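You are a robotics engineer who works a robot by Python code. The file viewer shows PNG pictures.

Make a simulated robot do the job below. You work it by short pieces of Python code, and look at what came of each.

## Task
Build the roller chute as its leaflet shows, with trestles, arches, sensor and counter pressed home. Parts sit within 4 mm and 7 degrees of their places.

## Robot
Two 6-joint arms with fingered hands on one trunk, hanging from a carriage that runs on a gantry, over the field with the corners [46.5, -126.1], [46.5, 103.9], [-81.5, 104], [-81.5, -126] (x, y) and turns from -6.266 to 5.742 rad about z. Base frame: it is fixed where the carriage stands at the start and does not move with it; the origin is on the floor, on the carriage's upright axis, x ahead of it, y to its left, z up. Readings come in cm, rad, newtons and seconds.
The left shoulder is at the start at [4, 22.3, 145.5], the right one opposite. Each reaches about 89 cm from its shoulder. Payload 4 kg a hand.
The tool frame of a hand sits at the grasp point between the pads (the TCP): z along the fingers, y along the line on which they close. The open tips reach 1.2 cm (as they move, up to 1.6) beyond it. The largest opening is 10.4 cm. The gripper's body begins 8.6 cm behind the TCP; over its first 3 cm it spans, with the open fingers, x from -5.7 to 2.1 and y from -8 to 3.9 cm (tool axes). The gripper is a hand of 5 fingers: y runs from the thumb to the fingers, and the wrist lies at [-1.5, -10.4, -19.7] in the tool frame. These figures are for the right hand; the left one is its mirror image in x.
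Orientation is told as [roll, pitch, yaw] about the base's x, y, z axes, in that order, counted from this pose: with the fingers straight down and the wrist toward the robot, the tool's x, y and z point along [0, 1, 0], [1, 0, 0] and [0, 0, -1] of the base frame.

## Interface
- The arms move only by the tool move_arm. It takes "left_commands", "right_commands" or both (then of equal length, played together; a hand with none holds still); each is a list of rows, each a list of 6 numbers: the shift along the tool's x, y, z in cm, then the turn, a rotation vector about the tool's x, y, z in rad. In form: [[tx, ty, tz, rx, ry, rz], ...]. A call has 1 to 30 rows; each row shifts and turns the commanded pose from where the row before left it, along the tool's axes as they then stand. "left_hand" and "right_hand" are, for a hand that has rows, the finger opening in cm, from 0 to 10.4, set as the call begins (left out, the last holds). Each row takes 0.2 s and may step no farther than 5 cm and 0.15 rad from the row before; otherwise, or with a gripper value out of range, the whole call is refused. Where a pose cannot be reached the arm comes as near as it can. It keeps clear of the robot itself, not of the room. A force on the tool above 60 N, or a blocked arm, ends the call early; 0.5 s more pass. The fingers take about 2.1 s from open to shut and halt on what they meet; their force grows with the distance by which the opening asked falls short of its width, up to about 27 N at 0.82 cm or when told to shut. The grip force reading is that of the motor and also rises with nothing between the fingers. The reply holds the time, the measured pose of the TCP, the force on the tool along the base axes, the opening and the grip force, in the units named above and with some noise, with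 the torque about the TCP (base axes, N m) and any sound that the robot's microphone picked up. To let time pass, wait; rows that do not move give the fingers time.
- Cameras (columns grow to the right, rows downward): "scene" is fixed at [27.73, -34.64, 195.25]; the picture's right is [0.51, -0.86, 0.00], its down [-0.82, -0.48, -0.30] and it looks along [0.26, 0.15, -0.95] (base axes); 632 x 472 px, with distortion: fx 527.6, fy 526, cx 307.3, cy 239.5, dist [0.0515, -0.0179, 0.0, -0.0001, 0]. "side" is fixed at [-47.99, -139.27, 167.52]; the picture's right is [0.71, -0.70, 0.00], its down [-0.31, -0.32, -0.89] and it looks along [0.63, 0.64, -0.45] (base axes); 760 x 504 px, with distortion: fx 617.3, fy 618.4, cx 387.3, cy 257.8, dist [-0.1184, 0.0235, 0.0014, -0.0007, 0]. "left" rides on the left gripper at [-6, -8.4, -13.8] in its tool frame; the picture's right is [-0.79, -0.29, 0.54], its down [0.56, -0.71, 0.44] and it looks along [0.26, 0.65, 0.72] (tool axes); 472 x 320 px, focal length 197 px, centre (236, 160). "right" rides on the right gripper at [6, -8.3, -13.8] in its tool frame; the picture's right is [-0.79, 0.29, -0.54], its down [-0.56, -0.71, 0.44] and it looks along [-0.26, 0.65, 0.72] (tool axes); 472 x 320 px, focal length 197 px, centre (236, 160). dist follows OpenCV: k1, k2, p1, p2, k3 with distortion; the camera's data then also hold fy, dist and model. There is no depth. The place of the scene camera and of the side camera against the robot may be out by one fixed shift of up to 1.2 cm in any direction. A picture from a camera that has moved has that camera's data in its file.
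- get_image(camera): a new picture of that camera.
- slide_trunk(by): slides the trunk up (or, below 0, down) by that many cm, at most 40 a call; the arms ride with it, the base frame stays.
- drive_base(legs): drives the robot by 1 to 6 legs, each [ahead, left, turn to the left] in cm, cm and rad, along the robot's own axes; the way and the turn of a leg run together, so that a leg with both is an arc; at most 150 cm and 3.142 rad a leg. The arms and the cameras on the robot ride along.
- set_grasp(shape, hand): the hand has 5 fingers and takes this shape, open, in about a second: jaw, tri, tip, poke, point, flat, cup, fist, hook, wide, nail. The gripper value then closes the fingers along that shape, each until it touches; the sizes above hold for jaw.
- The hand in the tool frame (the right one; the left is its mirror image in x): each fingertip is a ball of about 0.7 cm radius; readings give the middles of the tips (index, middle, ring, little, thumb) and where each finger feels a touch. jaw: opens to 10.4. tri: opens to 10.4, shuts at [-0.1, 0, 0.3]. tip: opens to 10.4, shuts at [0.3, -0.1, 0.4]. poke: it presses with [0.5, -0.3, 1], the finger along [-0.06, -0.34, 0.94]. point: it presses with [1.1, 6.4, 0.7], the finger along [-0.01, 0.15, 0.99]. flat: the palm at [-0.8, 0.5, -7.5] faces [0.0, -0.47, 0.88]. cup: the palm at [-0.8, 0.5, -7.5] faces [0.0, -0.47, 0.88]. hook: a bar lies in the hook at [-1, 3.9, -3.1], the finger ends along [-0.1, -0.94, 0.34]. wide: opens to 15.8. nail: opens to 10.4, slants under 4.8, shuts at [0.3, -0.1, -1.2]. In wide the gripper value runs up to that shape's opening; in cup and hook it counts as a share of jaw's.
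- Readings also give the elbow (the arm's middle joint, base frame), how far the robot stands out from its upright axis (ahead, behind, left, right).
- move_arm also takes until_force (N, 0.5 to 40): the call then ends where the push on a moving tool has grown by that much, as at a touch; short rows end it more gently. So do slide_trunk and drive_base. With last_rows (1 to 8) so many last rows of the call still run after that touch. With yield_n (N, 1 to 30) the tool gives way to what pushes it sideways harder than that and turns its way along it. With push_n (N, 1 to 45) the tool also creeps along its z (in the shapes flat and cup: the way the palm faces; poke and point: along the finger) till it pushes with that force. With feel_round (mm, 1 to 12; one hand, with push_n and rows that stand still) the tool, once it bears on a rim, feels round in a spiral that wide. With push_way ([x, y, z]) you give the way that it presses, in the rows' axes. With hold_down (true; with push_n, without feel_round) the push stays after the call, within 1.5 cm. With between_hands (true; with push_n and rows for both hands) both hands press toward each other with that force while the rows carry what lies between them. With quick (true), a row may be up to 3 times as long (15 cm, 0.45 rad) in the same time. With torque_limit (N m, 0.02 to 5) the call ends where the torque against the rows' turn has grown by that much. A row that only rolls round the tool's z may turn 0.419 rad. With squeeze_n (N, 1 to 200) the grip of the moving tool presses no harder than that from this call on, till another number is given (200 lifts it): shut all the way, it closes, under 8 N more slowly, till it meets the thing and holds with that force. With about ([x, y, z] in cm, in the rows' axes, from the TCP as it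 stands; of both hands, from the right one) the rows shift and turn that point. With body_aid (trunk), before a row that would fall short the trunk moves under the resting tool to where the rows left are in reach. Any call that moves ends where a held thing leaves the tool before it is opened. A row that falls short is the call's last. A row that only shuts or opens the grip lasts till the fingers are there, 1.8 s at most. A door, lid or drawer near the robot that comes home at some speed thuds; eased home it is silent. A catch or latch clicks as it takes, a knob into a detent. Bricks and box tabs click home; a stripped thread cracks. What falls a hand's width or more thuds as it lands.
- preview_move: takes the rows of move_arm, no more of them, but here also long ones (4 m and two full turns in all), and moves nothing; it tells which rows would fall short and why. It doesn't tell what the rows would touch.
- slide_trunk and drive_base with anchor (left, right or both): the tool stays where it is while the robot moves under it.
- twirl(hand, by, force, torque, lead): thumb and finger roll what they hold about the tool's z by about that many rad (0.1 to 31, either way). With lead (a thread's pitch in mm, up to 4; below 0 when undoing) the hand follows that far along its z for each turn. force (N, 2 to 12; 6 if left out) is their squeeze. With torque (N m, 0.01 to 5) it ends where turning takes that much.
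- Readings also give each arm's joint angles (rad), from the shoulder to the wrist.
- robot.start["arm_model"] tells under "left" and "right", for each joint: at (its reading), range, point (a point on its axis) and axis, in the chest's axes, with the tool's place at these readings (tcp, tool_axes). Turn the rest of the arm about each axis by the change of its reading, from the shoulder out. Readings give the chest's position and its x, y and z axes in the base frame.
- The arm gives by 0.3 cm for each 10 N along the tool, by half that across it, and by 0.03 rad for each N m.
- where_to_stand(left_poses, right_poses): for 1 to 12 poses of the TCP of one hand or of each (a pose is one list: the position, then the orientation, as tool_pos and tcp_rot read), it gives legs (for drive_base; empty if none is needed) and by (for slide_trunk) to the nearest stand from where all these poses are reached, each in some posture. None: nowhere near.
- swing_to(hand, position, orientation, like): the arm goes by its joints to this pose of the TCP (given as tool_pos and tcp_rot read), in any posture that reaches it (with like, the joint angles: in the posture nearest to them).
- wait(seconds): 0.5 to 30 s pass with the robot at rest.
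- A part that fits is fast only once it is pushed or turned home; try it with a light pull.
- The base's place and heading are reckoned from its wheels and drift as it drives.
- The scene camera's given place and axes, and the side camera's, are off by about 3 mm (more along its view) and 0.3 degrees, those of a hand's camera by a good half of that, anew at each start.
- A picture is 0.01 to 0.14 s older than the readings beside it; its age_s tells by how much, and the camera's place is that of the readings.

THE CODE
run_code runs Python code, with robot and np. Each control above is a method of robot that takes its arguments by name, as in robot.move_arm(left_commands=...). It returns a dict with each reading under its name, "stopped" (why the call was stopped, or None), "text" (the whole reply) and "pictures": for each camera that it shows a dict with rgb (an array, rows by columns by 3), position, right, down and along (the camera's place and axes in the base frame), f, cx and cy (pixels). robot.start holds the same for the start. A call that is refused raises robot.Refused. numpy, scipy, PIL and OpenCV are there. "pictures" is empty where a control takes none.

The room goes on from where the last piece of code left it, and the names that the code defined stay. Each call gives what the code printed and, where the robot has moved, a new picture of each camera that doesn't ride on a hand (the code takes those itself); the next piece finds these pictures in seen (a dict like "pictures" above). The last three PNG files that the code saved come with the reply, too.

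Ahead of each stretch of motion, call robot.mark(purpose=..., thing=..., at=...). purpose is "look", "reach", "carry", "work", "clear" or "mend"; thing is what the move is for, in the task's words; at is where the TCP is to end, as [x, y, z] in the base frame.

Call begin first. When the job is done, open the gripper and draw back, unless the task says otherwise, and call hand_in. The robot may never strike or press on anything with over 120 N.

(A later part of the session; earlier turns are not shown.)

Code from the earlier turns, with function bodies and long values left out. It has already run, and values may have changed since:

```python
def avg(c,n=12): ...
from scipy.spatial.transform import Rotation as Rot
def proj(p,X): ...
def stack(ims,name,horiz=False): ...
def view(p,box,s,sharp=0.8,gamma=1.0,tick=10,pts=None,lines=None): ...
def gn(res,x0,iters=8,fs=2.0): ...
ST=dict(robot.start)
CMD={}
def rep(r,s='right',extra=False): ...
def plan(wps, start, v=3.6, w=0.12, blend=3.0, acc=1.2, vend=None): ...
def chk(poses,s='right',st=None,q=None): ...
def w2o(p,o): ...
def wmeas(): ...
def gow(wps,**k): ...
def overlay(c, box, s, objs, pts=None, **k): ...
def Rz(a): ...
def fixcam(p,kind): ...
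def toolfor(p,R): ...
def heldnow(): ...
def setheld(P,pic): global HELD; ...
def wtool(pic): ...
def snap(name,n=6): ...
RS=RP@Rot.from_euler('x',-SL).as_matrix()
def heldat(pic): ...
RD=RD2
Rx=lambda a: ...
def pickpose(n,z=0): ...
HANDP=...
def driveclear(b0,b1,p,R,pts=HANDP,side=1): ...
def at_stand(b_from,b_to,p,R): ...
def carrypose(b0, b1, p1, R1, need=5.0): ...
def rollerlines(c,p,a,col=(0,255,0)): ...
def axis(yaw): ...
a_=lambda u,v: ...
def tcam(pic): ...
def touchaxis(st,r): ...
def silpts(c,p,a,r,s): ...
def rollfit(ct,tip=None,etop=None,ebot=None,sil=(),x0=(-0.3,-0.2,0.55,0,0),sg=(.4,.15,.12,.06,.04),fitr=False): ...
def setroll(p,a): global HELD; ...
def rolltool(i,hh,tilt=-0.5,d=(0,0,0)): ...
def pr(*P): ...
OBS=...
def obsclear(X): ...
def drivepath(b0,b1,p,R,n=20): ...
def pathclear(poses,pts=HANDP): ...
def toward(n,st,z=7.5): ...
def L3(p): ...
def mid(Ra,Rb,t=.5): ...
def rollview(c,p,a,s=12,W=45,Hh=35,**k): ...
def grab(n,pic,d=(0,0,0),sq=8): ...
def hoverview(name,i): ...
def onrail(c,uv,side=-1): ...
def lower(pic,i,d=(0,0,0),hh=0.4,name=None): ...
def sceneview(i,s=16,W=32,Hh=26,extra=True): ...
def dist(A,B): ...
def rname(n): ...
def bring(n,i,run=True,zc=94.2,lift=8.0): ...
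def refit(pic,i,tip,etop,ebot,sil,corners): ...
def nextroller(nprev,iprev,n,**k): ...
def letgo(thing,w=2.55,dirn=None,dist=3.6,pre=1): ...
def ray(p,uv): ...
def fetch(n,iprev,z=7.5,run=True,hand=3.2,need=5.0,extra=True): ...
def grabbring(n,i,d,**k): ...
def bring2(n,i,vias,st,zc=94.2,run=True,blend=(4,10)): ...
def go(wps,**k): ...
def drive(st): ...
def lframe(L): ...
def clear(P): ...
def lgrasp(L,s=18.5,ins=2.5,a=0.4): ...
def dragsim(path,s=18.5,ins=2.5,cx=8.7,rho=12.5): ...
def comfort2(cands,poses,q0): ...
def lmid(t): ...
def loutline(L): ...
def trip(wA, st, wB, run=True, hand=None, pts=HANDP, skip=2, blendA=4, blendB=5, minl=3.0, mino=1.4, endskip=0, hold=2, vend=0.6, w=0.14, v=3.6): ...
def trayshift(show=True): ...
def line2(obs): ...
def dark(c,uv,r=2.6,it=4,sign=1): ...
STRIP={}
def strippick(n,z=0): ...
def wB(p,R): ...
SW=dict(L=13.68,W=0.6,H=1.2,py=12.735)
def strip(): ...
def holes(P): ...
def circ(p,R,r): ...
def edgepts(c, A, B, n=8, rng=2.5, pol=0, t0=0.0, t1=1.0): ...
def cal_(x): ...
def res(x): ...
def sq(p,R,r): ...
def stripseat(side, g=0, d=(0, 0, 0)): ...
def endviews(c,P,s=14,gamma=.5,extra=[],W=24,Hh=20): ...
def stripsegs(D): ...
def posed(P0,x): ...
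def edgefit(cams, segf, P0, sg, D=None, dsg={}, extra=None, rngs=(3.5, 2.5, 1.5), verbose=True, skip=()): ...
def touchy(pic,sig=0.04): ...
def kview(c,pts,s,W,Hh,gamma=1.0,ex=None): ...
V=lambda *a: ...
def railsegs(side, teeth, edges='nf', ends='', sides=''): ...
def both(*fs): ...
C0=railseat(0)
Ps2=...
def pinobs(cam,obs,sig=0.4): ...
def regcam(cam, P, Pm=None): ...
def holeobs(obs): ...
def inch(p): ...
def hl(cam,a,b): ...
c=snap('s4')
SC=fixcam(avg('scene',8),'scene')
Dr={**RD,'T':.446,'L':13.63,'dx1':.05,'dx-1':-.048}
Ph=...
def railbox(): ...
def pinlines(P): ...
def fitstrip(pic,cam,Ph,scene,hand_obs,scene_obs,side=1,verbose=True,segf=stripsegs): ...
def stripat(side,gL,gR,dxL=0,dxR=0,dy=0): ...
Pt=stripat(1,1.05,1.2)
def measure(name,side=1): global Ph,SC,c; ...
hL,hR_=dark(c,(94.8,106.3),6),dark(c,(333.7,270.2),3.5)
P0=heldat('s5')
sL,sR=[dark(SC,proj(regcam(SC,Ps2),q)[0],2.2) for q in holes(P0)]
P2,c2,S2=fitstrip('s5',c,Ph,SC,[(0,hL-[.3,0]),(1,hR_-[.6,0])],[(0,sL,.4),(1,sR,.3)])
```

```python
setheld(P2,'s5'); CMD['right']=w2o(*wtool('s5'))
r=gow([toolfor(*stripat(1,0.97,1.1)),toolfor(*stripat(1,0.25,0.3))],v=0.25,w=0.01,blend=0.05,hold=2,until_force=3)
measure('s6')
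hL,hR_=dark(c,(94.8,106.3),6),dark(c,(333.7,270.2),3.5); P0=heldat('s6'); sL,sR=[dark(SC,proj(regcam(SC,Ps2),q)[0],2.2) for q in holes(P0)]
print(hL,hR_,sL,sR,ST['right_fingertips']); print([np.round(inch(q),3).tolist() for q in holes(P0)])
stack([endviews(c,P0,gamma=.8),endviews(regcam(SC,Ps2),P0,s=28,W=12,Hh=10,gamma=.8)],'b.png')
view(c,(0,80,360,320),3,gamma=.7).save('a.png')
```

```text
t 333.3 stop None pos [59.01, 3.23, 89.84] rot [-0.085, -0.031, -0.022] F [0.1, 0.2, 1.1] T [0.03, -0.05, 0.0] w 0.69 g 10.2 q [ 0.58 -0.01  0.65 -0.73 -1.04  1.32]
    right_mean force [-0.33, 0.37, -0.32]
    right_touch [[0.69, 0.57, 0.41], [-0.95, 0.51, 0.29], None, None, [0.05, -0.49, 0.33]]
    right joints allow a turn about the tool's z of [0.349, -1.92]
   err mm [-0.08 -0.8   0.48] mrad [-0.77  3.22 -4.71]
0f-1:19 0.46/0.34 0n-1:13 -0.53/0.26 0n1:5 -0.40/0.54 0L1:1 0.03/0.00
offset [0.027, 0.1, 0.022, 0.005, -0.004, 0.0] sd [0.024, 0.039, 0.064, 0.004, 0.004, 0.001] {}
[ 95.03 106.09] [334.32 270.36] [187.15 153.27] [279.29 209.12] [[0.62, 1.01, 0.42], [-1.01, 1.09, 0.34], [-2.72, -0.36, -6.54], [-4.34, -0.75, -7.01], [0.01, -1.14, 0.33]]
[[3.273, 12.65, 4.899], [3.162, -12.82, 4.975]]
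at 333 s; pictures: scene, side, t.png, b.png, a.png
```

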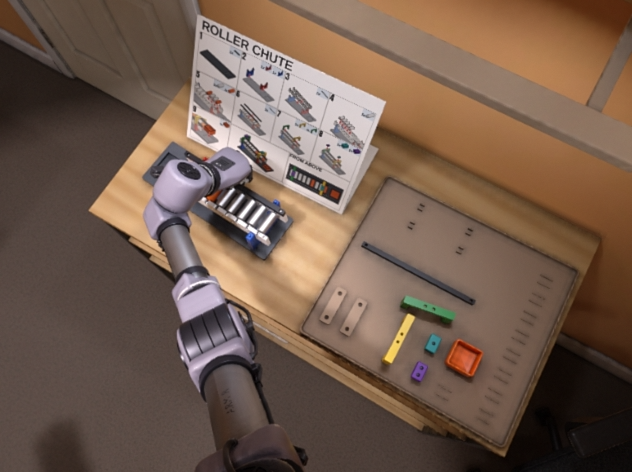

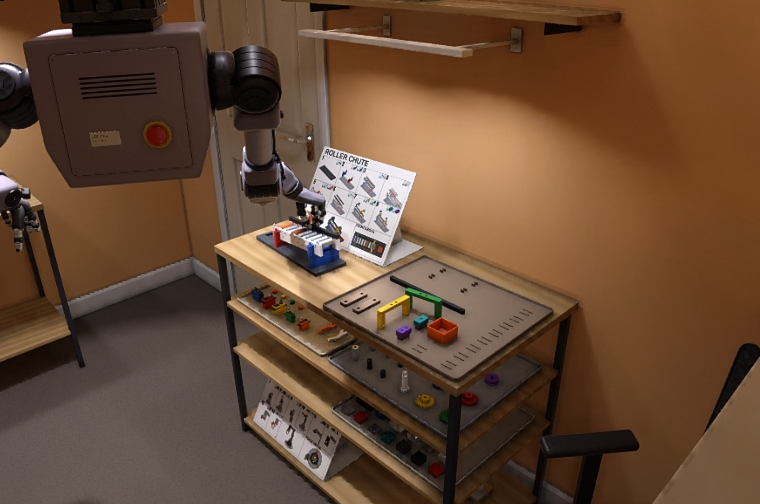

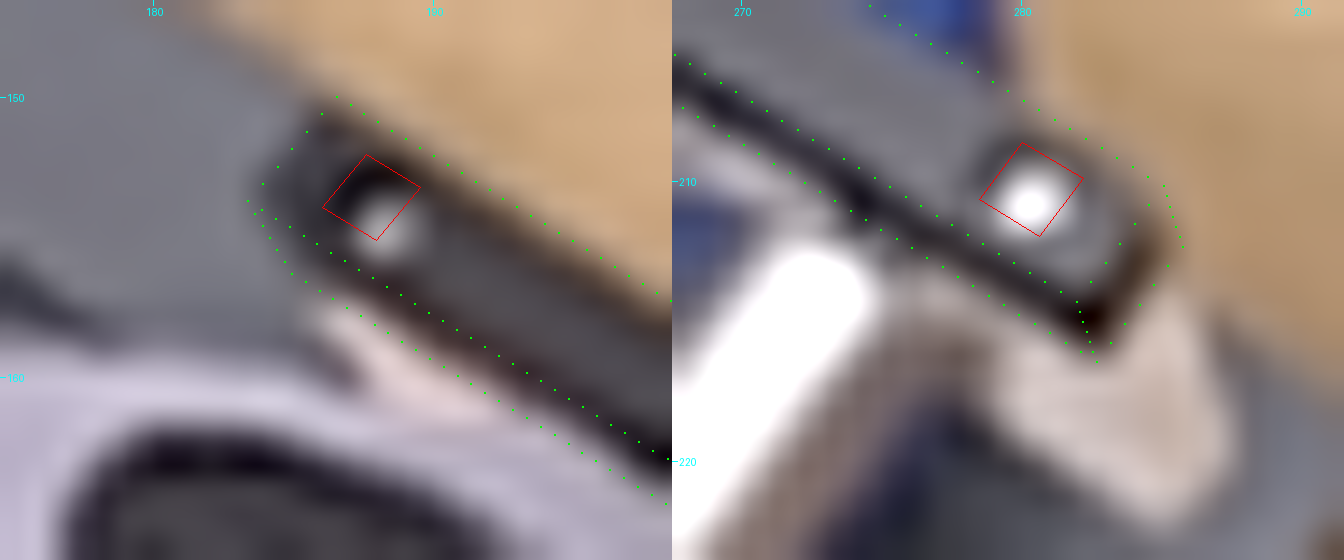

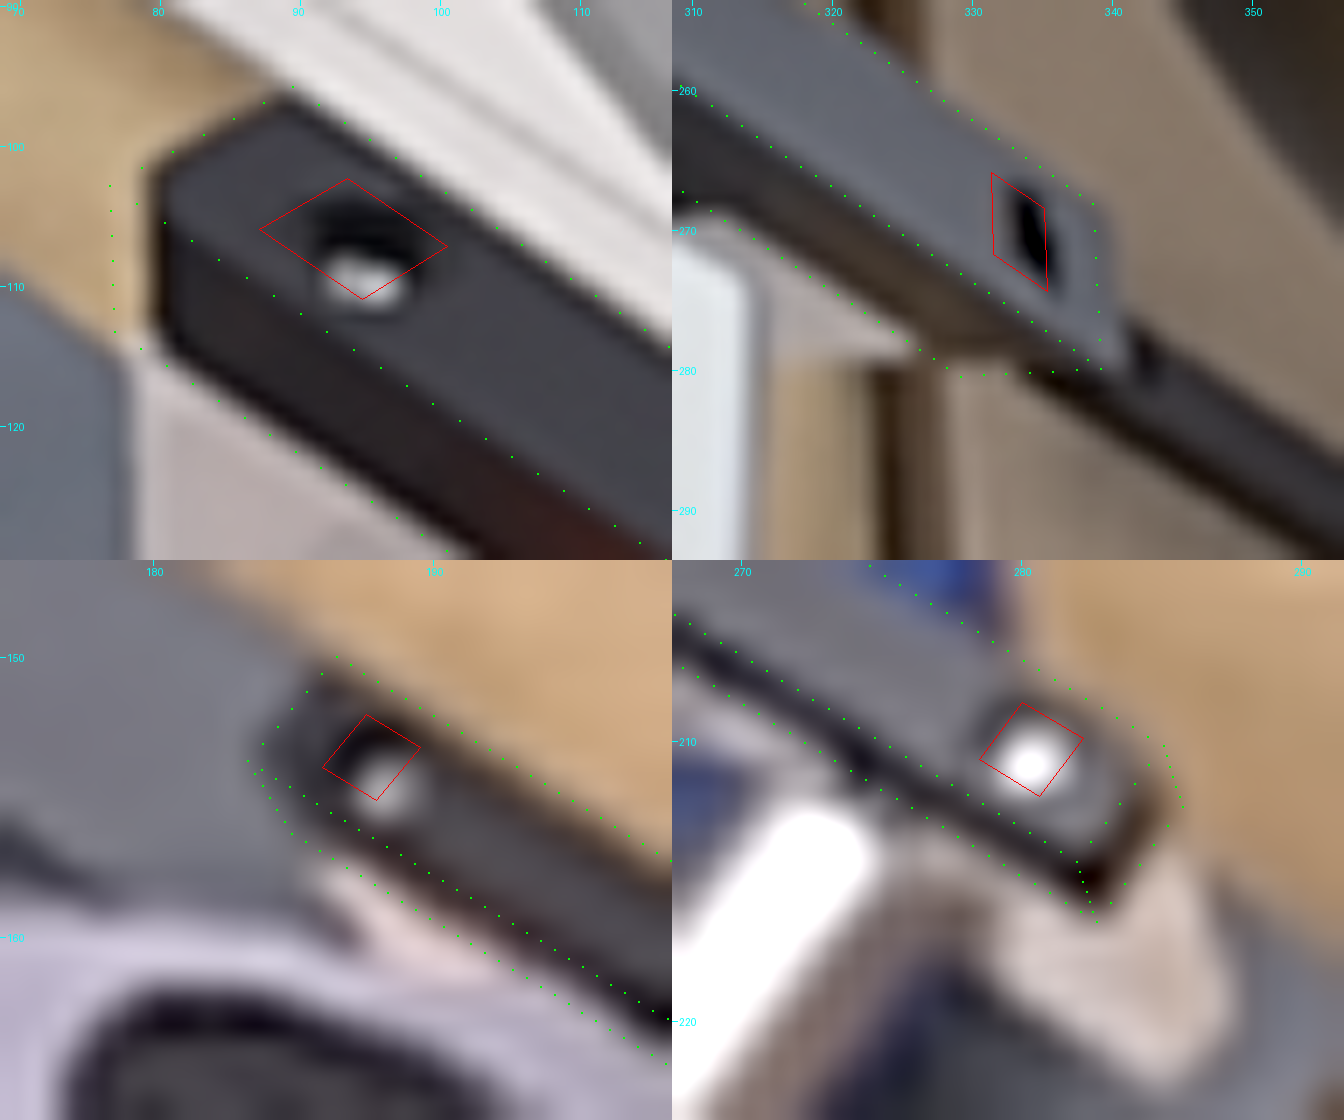

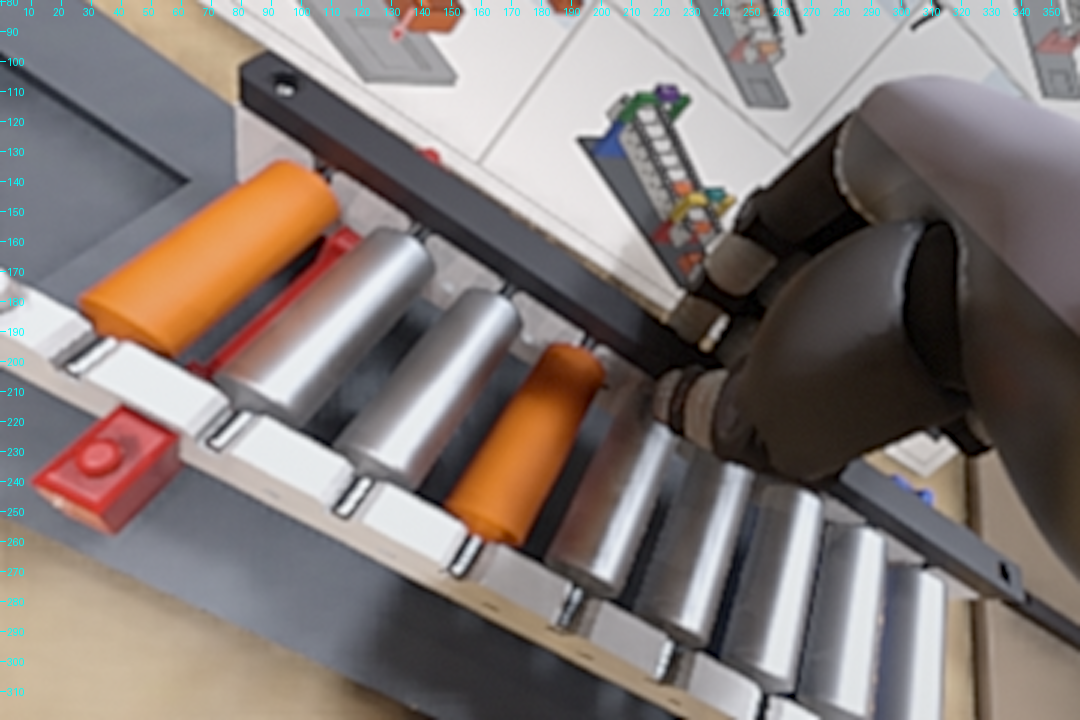

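```python
p0,R0_=CMD['right']
r=go([(p0-RS[:,2]*0.42,R0_)],v=0.2,until_force=2.5,hold=1)
print(wmeas()[0], [np.round(inch(q),3).tolist() for q in holes(heldnow())])
print(OBS); print(STRIP, strippick('near'))
```

```text
t 334.5 stop stopped in row 3 (right hand): the force on the tool changed by as much as was asked; the commanded pose now lies on the row's line, as far along as the tool got pos [58.99, 3.32, 89.67] rot [-0.085, -0.031, -0.022] F [0.2, 0.4, 0.4] T [0.0, 0.0, 0.0] w 0.7 g 9.7 q [ 0.58 -0.01  0.64 -0.73 -1.04  1.32]
    right_touch [[0.73, 0.64, 0.39], [-1.01, 0.5, 0.3], None, None, [-0.06, -0.58, 0.37]]
    right joints allow a turn about the tool's z of [0.349, -1.745]
    stopped in row 3 (right hand) the force on the tool changed by as much as was asked; the commanded pose now lies on the row's line, as far along as the tool got
[59.12  3.27 89.74] [[3.341, 12.727, 4.75], [3.243, -12.743, 4.861]]
{'chuteH': ([49.5, -10.6, 80], [61, 0, 90.7]), 'chuteM': ([50, 0, 80], [61.5, 9, 89.2]), 'chuteL': ([50.5, 9, 80], [62, 17.5, 88.3]), 'yellow': ([42.800000000000004, -44.6, 80], [53.8, -42.4, 86]), 'green': ([54.9, -51.5, 80], [58.8, -40.5, 86]), 'teal': ([49.4, -51.7, 80], [53.3, -48.8, 83.1]), 'purple': ([42.9, -51.7, 80], [46.699999999999996, -48.8, 83.1]), 'bin': ([48.1, -60.8, 80], [55.0, -53.7, 83.3])}
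{'far': (array([ 68.26, -40.62,  81.63]), np.float64(0.01496928739775721)), 'near': (array([ 63.75, -40.73,  81.63]), np.float64(0.014119310283278355))} (array([ 63.83, -40.63,  81.68]), array([[-0.01,  1.  ,  0.  ],
       [ 1.  ,  0.01,  0.  ],
       [ 0.  ,  0.  , -1.  ]]))
at 334 s; pictures: scene, side
```

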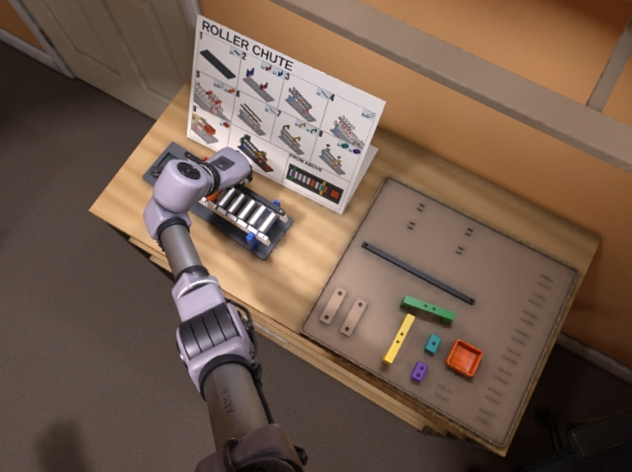

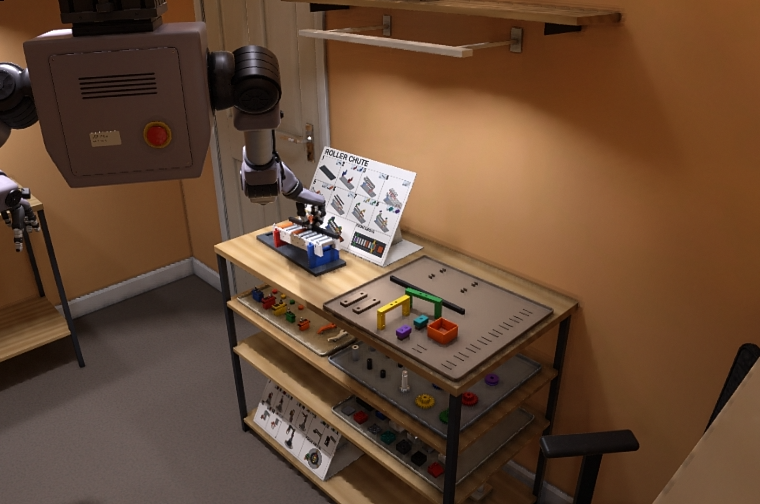

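```python
OBS['chuteH']=([49.5,-10.6,80],[61,0,91.0]); OBS['chuteM']=([50,0,80],[61.5,9,90.0]); OBS['chuteL']=([50.5,9,80],[62,17.5,89.0])
pp,Rp=strippick('near'); p0,R0_=CMD['right']; up=p0+np.array([-0.3,0,3.6])
wps=[w2o([58.8,-8,95.0],mid(R0_,Rp,.3)),w2o([61,-22,94],mid(R0_,Rp,.7)),w2o(pp+[0.3,1.5,7.5],Rp),w2o(pp+[0,0,2.6],Rp)]
PA=plan(wps,(up,R0_),blend=5); print(len(PA),pathclear(PA),chk(PA)[1], min((obsclear(HANDP@R.T+p),i) for i,(p,R) in enumerate(PA)))
if pathclear(PA)[0][0]>1.2 and pathclear(PA)[1]>2.5:
    letgo('black strip',w=2.2,dirn=up-p0,dist=3.6)
    robot.mark(purpose='reach',thing='black strip',at=L3(w2o(pp,Rp)[0]))
    r=go(wps,blend=5,hold=2,vend=0.6)
    c=snap('n1'); SC=fixcam(avg('scene',8),'scene')
    Pn=(STRIP['near'][0],Rz(STRIP['near'][1]))
    overlay(c,(0,0,472,320),2,[(strip(),*Pn)],gamma=.7).save('a.png')
    stack([endviews(c,Pn,gamma=.8),endviews(SC,Pn,s=28,W=12,Hh=10,gamma=.8)],'b.png')
    view(SC,(160,135,300,255),8,gamma=.7).save('c.png')
```

```text
16 ((1.7, 'chuteH'), np.float64(9.8)) 0.0006643310831031772 ((1.7, 'chuteH'), 1)
t 337.1 stop None pos [58.57, 3.28, 93.43] rot [-0.085, -0.031, -0.022] F [0.5, 0.1, -0.6] T [-0.03, 0.0, 0.07] w 2.36 g 0.1 q [ 0.53 -0.02  0.85 -0.69 -1.16  1.21]
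    right joints allow a turn about the tool's z of [0.524, -2.094]
t 340.7 stop None pos [63.87, -40.7, 84.14] rot [0.004, 0.0, 0.018] F [-0.3, -0.1, -0.1] T [0.03, 0.01, 0.0] w 2.36 g 0.0 q [-0.46  0.69  1.31 -0.04 -0.59  1.42]
    right_mean force [0.34, -0.04, -0.33]
    right joints allow a turn about the tool's z of [2.094, -0.524]
   err mm [ 1.73 -0.12 -1.25] mrad [ 4.51 -2.04  2.8 ]
at 341 s; pictures: scene, side, t.png, b.png, c.png
```

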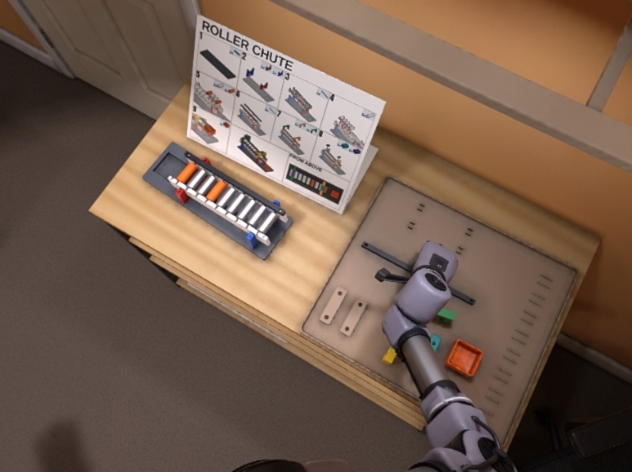

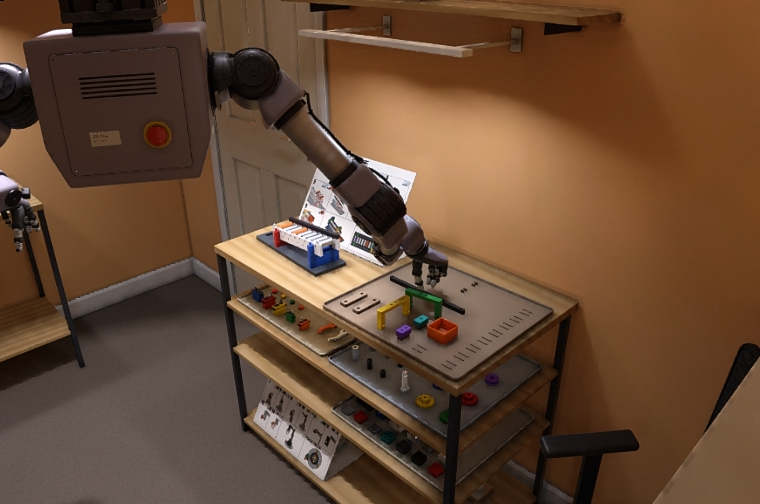

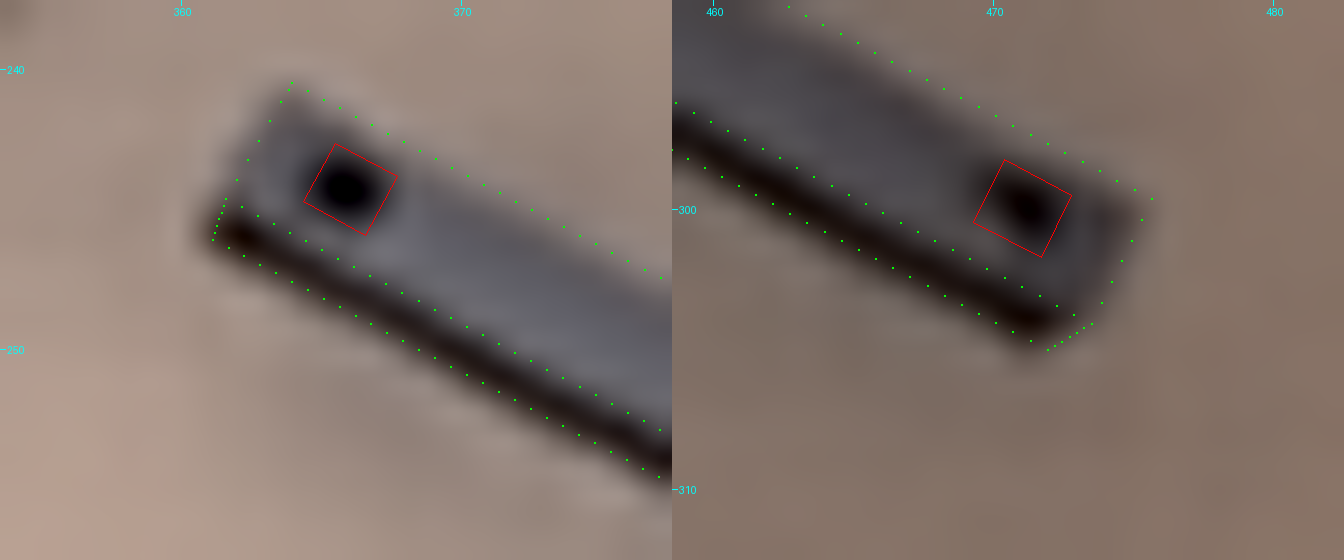

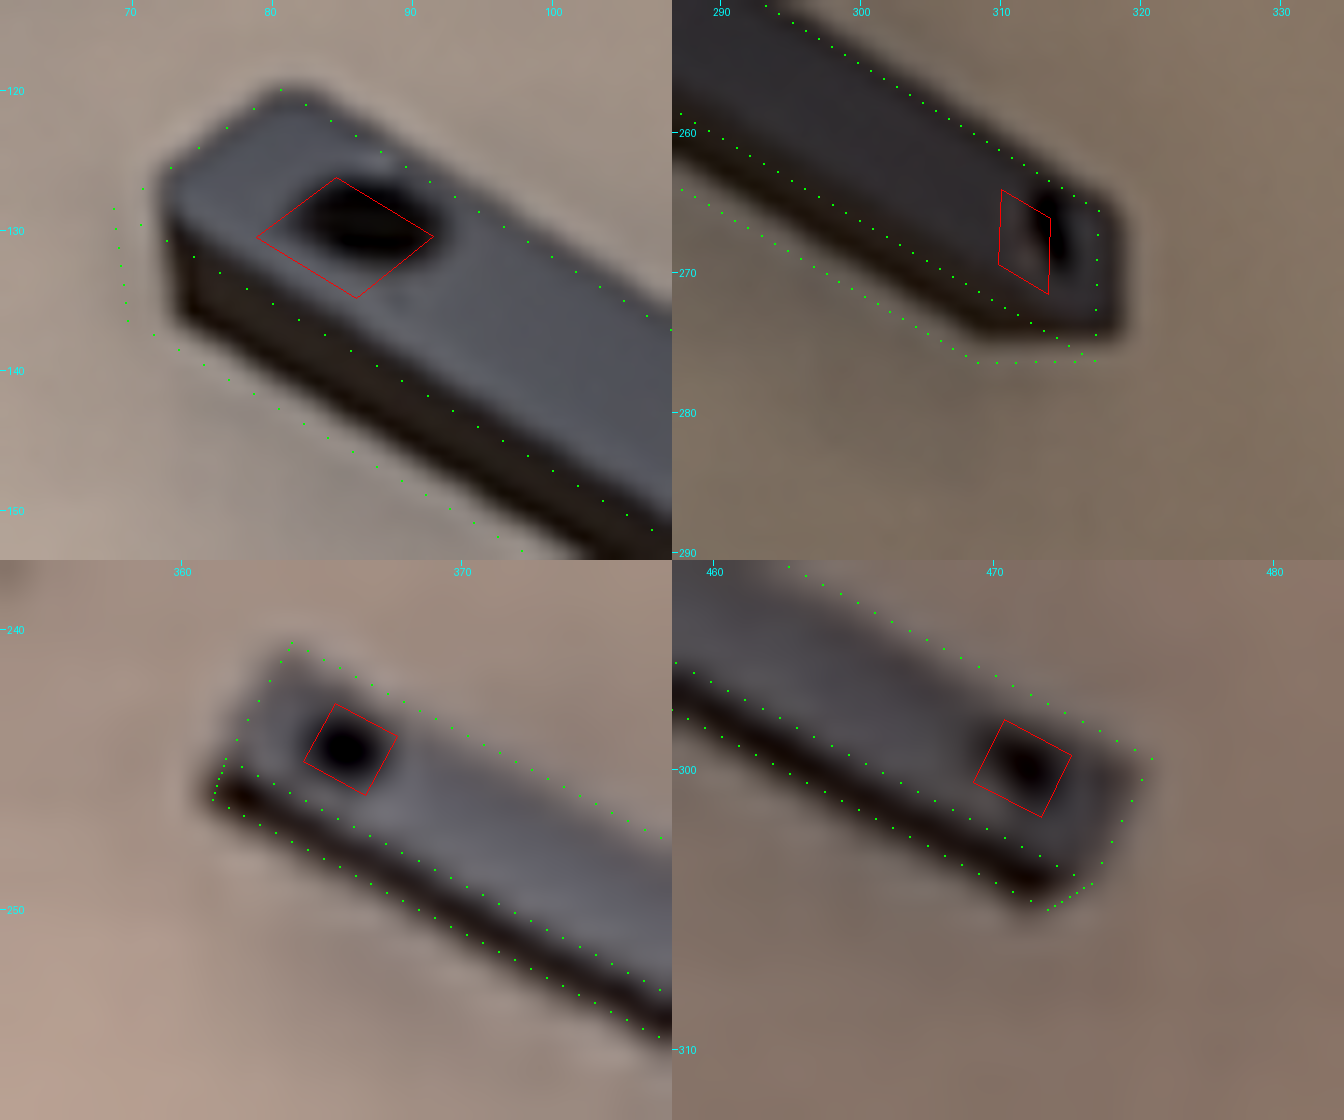

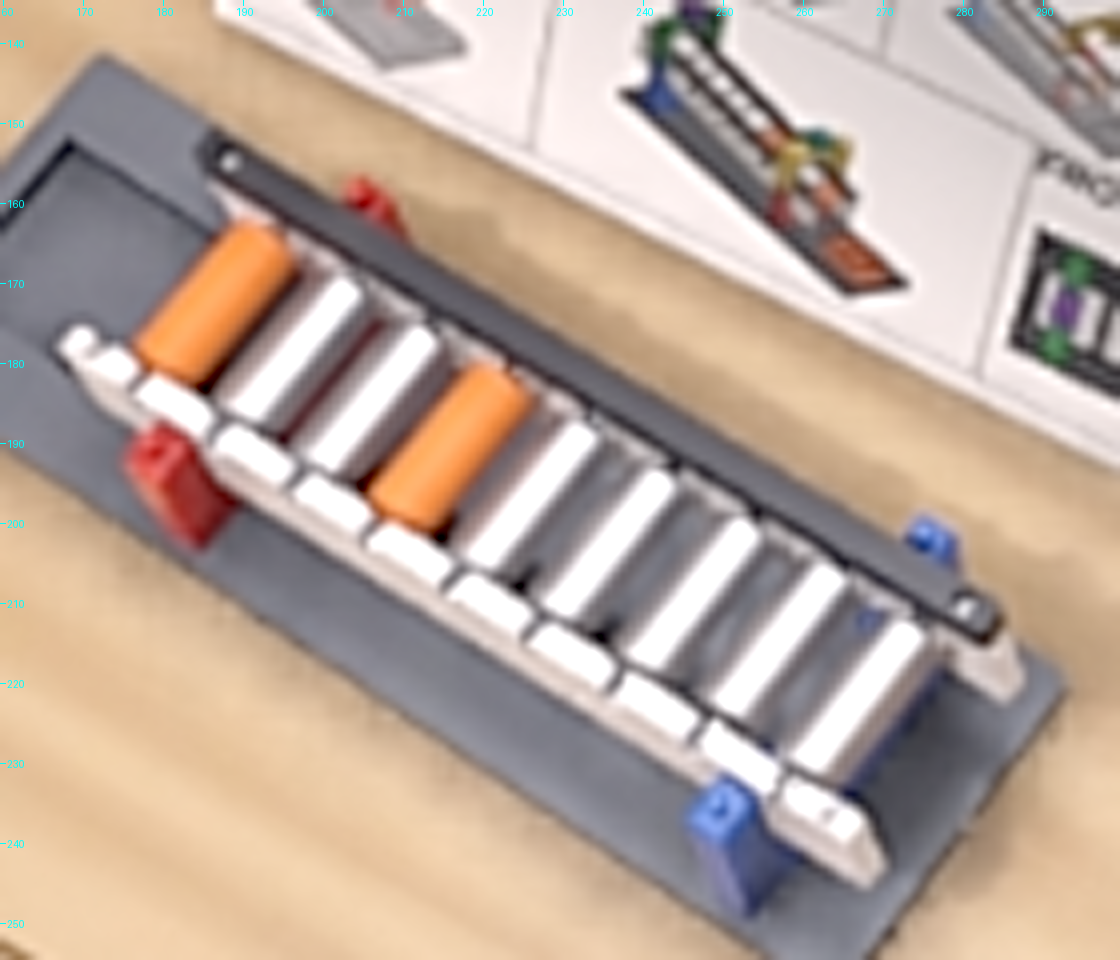

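```python
hL,hR_=dark(c,(87,129.5),6),dark(c,(313.6,267),3.5); print(hL,hR_)
HO=holeobs([(c,0,hL-[.3,0],.6),(c,1,hR_-[.6,0],.6)])
Pn2,_=edgefit([(c,.4,None)],stripsegs,Pn,[.3,.3,.1,.003,.003,.02],SW,{},extra=HO,skip=('vR','vL','eL','eR'))
print(Pn2[0]-Pn[0],HO(Pn2,None))
overlay(c,(0,0,472,320),2.5 if False else 3,[(strip(),*Pn2)],gamma=.7).save('a.png')
```

```text
[ 87.03 129.38] [313.57 266.65]
0ft:18 -0.06/0.07 0nt:8 -0.18/0.50 0nb:18 0.09/0.05
offset [0.123, -0.032, 0.052, -0.001, -0.001, 0.0] sd [0.025, 0.043, 0.05, 0.003, 0.003, 0.002] {}
[ 0.12 -0.03  0.05] [ 0.25  0.19 -0.88  0.03]
at 341 s; pictures: a.png
```

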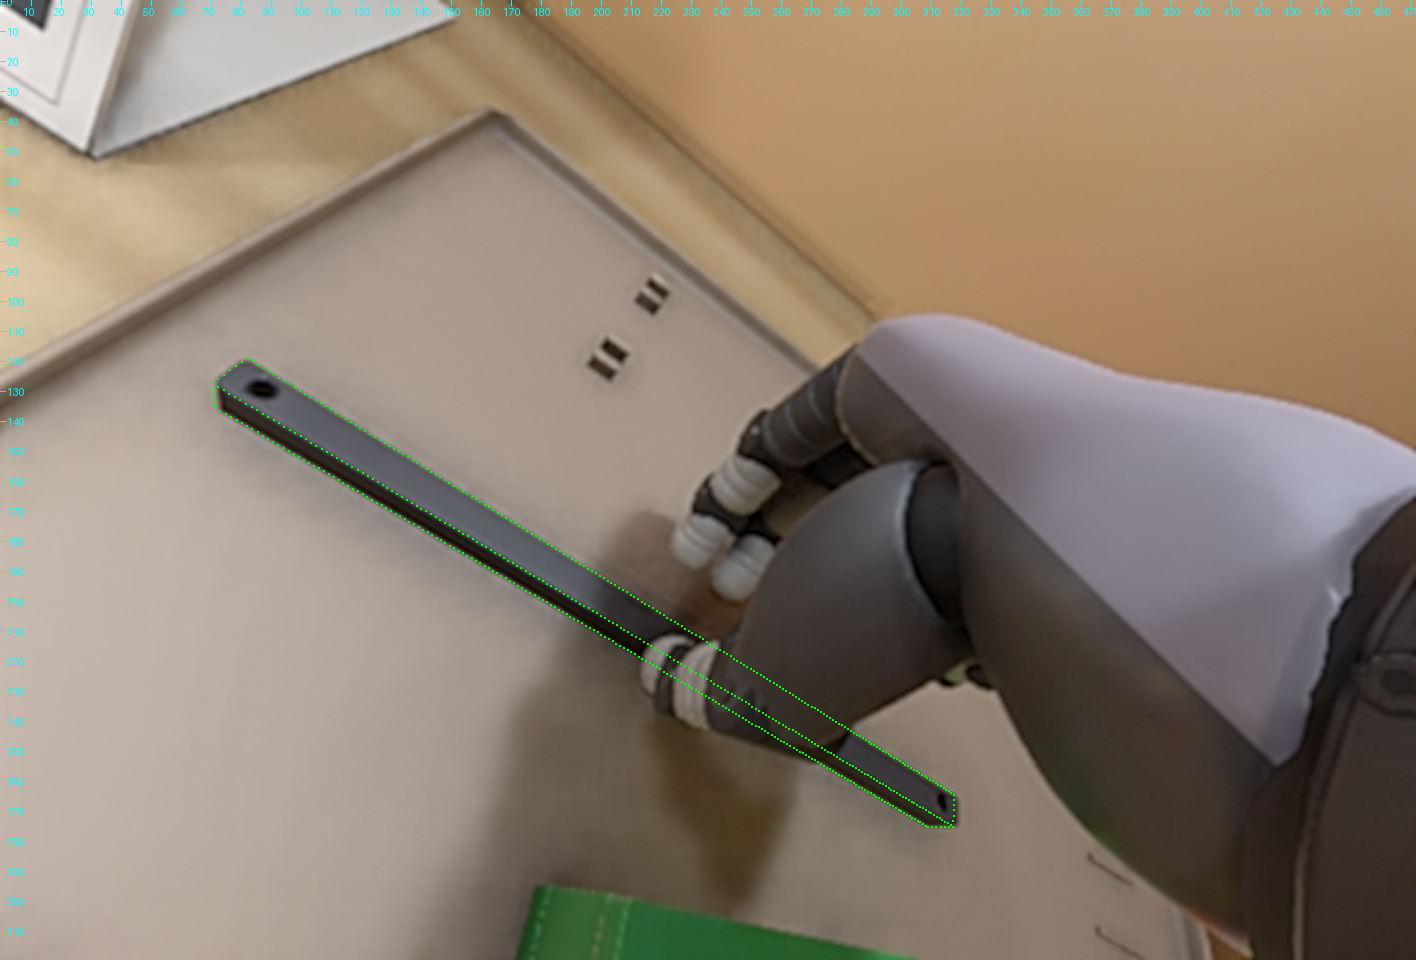

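```python
STRIP['near']=(Pn2[0],0.014); pp,Rp=strippick('near',0.05)
CMD['right']=w2o(*wtool('n1'))
r=gow([(pp,Rp)],v=1.2,acc=.6,vend=.4,until_force=4)
r=robot.move_arm(right_commands=[[0]*6],right_hand=0.0,squeeze_n=10); rep(r); print(r['right_fingertips'])
assert r['right_touch'][0] and r['right_touch'][1] and r['right_touch'][4] and 0.4<r['right_width']<1.0
# plan the carry
tp,tR=wmeas(); HELD=(np.array([-0.05,-0.02,0.08]),tR.T@Rz(0.014))
hov=toolfor(*stripat(-1,2.2,2.2))
robot.mark(purpose='carry',thing='black strip',at=L3(w2o(*toolfor(*stripat(-1,0,0)))[0]))
r=gow([(pp+[0,0,2.5],Rp)],v=1.5,acc=.6,vend=1.2)
c=snap('n2',3); P0=heldat('n2'); overlay(c,(0,0,472,320),2,[(strip(),*P0)],gamma=.7).save('a.png')
SPn=np.r_[HANDP,[HELD[0]+HELD[1]@V(x,y,z) for x in(-.56,.56) for y in np.linspace(-13.6,13.6,15) for z in(0,-1.14)]]
wps=[w2o(pp+[-0.5,0.5,9.5],Rp),w2o([60,-26,95.5],mid(Rp,hov[1],.5)),w2o([53.5,-3,95.5],hov[1]),w2o(*hov)]
PA=plan(wps,CMD['right'],blend=5); print(len(PA),pathclear(PA[:-3],SPn),pathclear(PA,SPn),chk(PA)[1],chk(PA)[0][-1])
```

```text
t 342.5 stop None pos [63.68, -40.63, 81.68] rot [0.001, 0.008, 0.016] F [0.3, 0.0, 0.2] T [0.0, 0.02, 0.01] w 2.36 g 0.0 q [-0.39  0.64  1.2  -0.07 -0.54  1.37]
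    right joints allow a turn about the tool's z of [1.745, -0.349]
   err mm [-0.79 -0.04 -0.65] mrad [-0.23  4.86  4.26]
t 344.2 stop None pos [63.72, -40.61, 81.68] rot [0.001, 0.008, 0.016] F [0.0, 0.6, 0.9] T [0.0, 0.02, 0.0] w 0.53 g 10.3 q [-0.39  0.64  1.2  -0.06 -0.54  1.36]
    right_mean force [0.13, 0.17, 0.7]
    right_touch [[0.67, 0.35, 0.42], [-0.97, 0.32, 0.43], None, None, [-0.05, -0.83, 0.35]]
    right joints allow a turn about the tool's z of [1.745, -0.349]
[[0.56, 0.73, 0.43], [-0.98, 0.81, 0.45], [-2.59, -0.67, -6.04], [-4.18, -0.95, -6.74], [-0.01, -1.29, 0.33]]
t 345.3 stop None pos [63.69, -40.57, 83.99] rot [0.001, 0.008, 0.014] F [-1.5, 0.1, -0.1] T [0.02, 0.0, 0.03] w 0.54 g 9.9 q [-0.46  0.7   1.32 -0.02 -0.61  1.41]
    right_touch [[0.61, 0.26, 0.41], [-1.01, 0.35, 0.43], None, None, [0.02, -0.85, 0.34]]
    right joints allow a turn about the tool's z of [2.094, -0.524]
   err mm [-0.06  0.7  -1.84] mrad [-0.23  4.84  1.7 ]
17 ((2.3, 'chuteH'), np.float64(9.0)) ((0.0, 'chuteH'), np.float64(9.0)) 0.0002897648556036912 [ 0.48 -0.12  0.91 -0.76 -1.24  1.27]
at 345 s; pictures: scene, side, a.png
```

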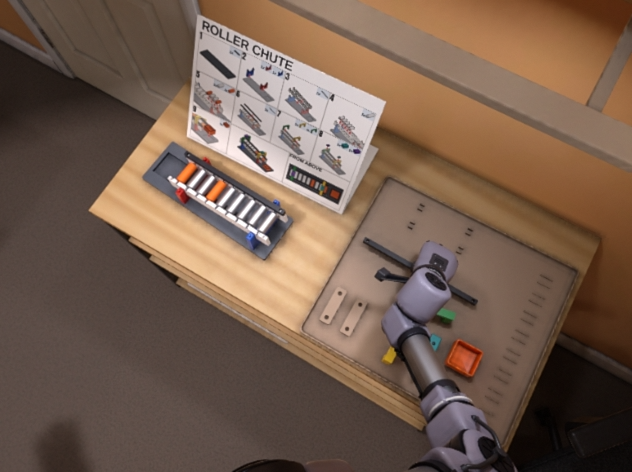

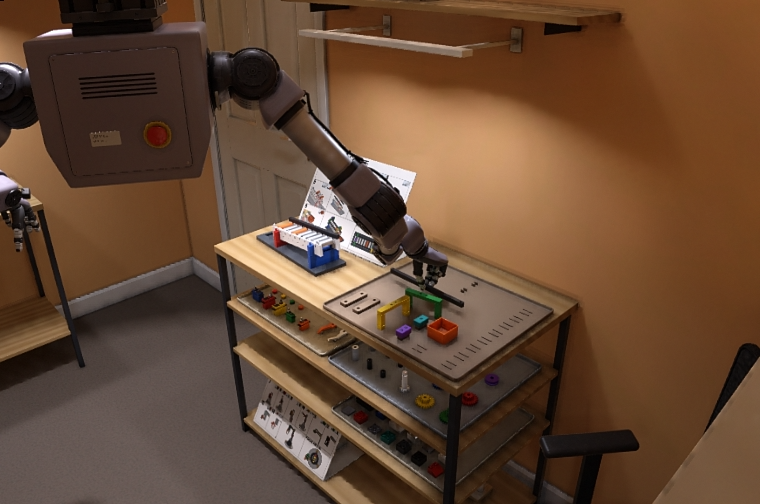

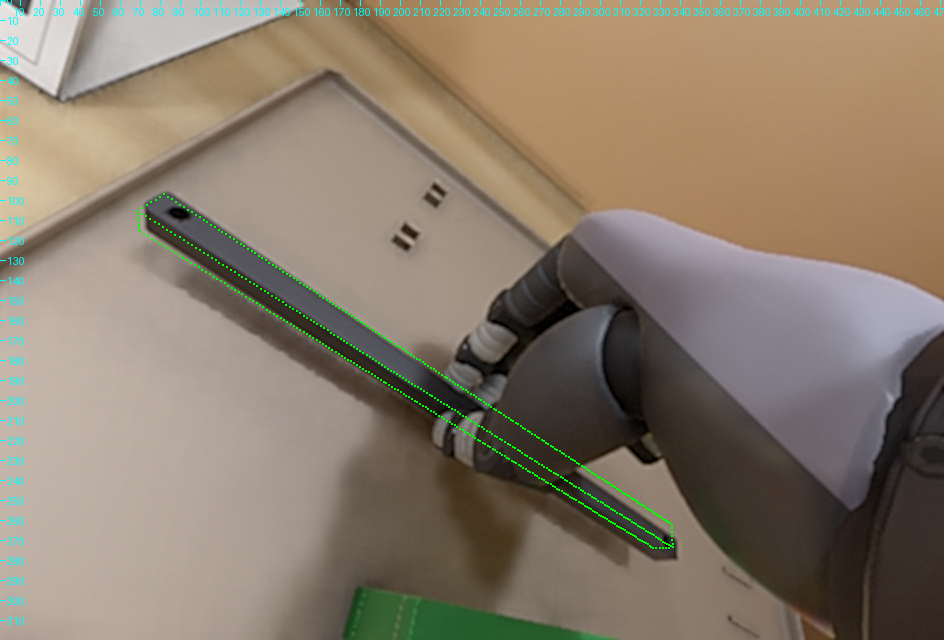

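```python
hL,hR_=dark(c,(89.3,106.6),6),dark(c,(333.7,269.5),3.5); print(hL,hR_)
HO=holeobs([(c,0,hL-[.3,0],.6),(c,1,hR_-[.6,0],.6)]); ty=touchy('n2')
P2,_=edgefit([(c,.4,None)],stripsegs,posed(P0,np.array([-.2,0,0,0,0,-.025])),[.3,.2,.1,.02,.02,.03],SW,{},extra=lambda P,d:np.r_[HO(P,d),ty(P,d)],skip=('vR','vL','eL','eR'))
setheld(P2,'n2'); print(HELD[0],HO(P2,None),Rot.from_matrix(np.array([[0,1,0],[1,0,0],[0,0,-1.]]).T@HELD[1]).as_rotvec())
hov=toolfor(*stripat(-1,2.0,2.0))
wps=[w2o(pp+[-0.5,0.5,9.5],Rp),w2o([60,-26,95.5],mid(Rp,hov[1],.5)),w2o([53.3,-2,95.5],hov[1]),w2o(*hov)]
r=go(wps,blend=5,hold=3,vend=0.5)
c=snap('n3'); SC=fixcam(avg('scene',8),'scene'); P0=heldat('n3')
overlay(c,(0,40,400,320),3,[(strip(),*P0),(railbox(),*C0)],gamma=.7,lines=pinlines(C0)).save('a.png')
overlay(SC,(150,135,300,255),8,[(strip(),*P0)],gamma=.8).save('b.png')
```

```text
[ 89.12 106.36] [332.8  270.69]
0ft:18 -0.12/0.06 0nt:8 0.14/0.40 0nb:18 0.05/0.18
offset [-0.025, 0.022, 0.1, -0.005, 0.017, -0.007] sd [0.023, 0.066, 0.039, 0.007, 0.011, 0.004] {}
[-0.03 -0.24 -0.02] [ 0.1   0.31 -0.48 -0.06] [-0.    0.01 -0.04]
t 349.6 stop None pos [52.65, 3.95, 91.4] rot [-0.099, -0.005, -0.033] F [0.8, -0.1, 0.3] T [-0.01, 0.02, 0.02] w 0.7 g 9.9 q [ 0.46 -0.11  0.91 -0.76 -1.21  1.25]
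    right_mean force [-0.24, -0.42, -0.26]
    right_touch [[0.57, 0.5, 0.39], [-1.01, 0.31, 0.23], None, None, [-0.03, -0.74, 0.3]]
    right joints allow a turn about the tool's z of [0.698, -2.269]
   err mm [-1.12  0.22 -0.14] mrad [-2.85  2.41  2.2 ]
at 350 s; pictures: scene, side, a.png, b.png
```

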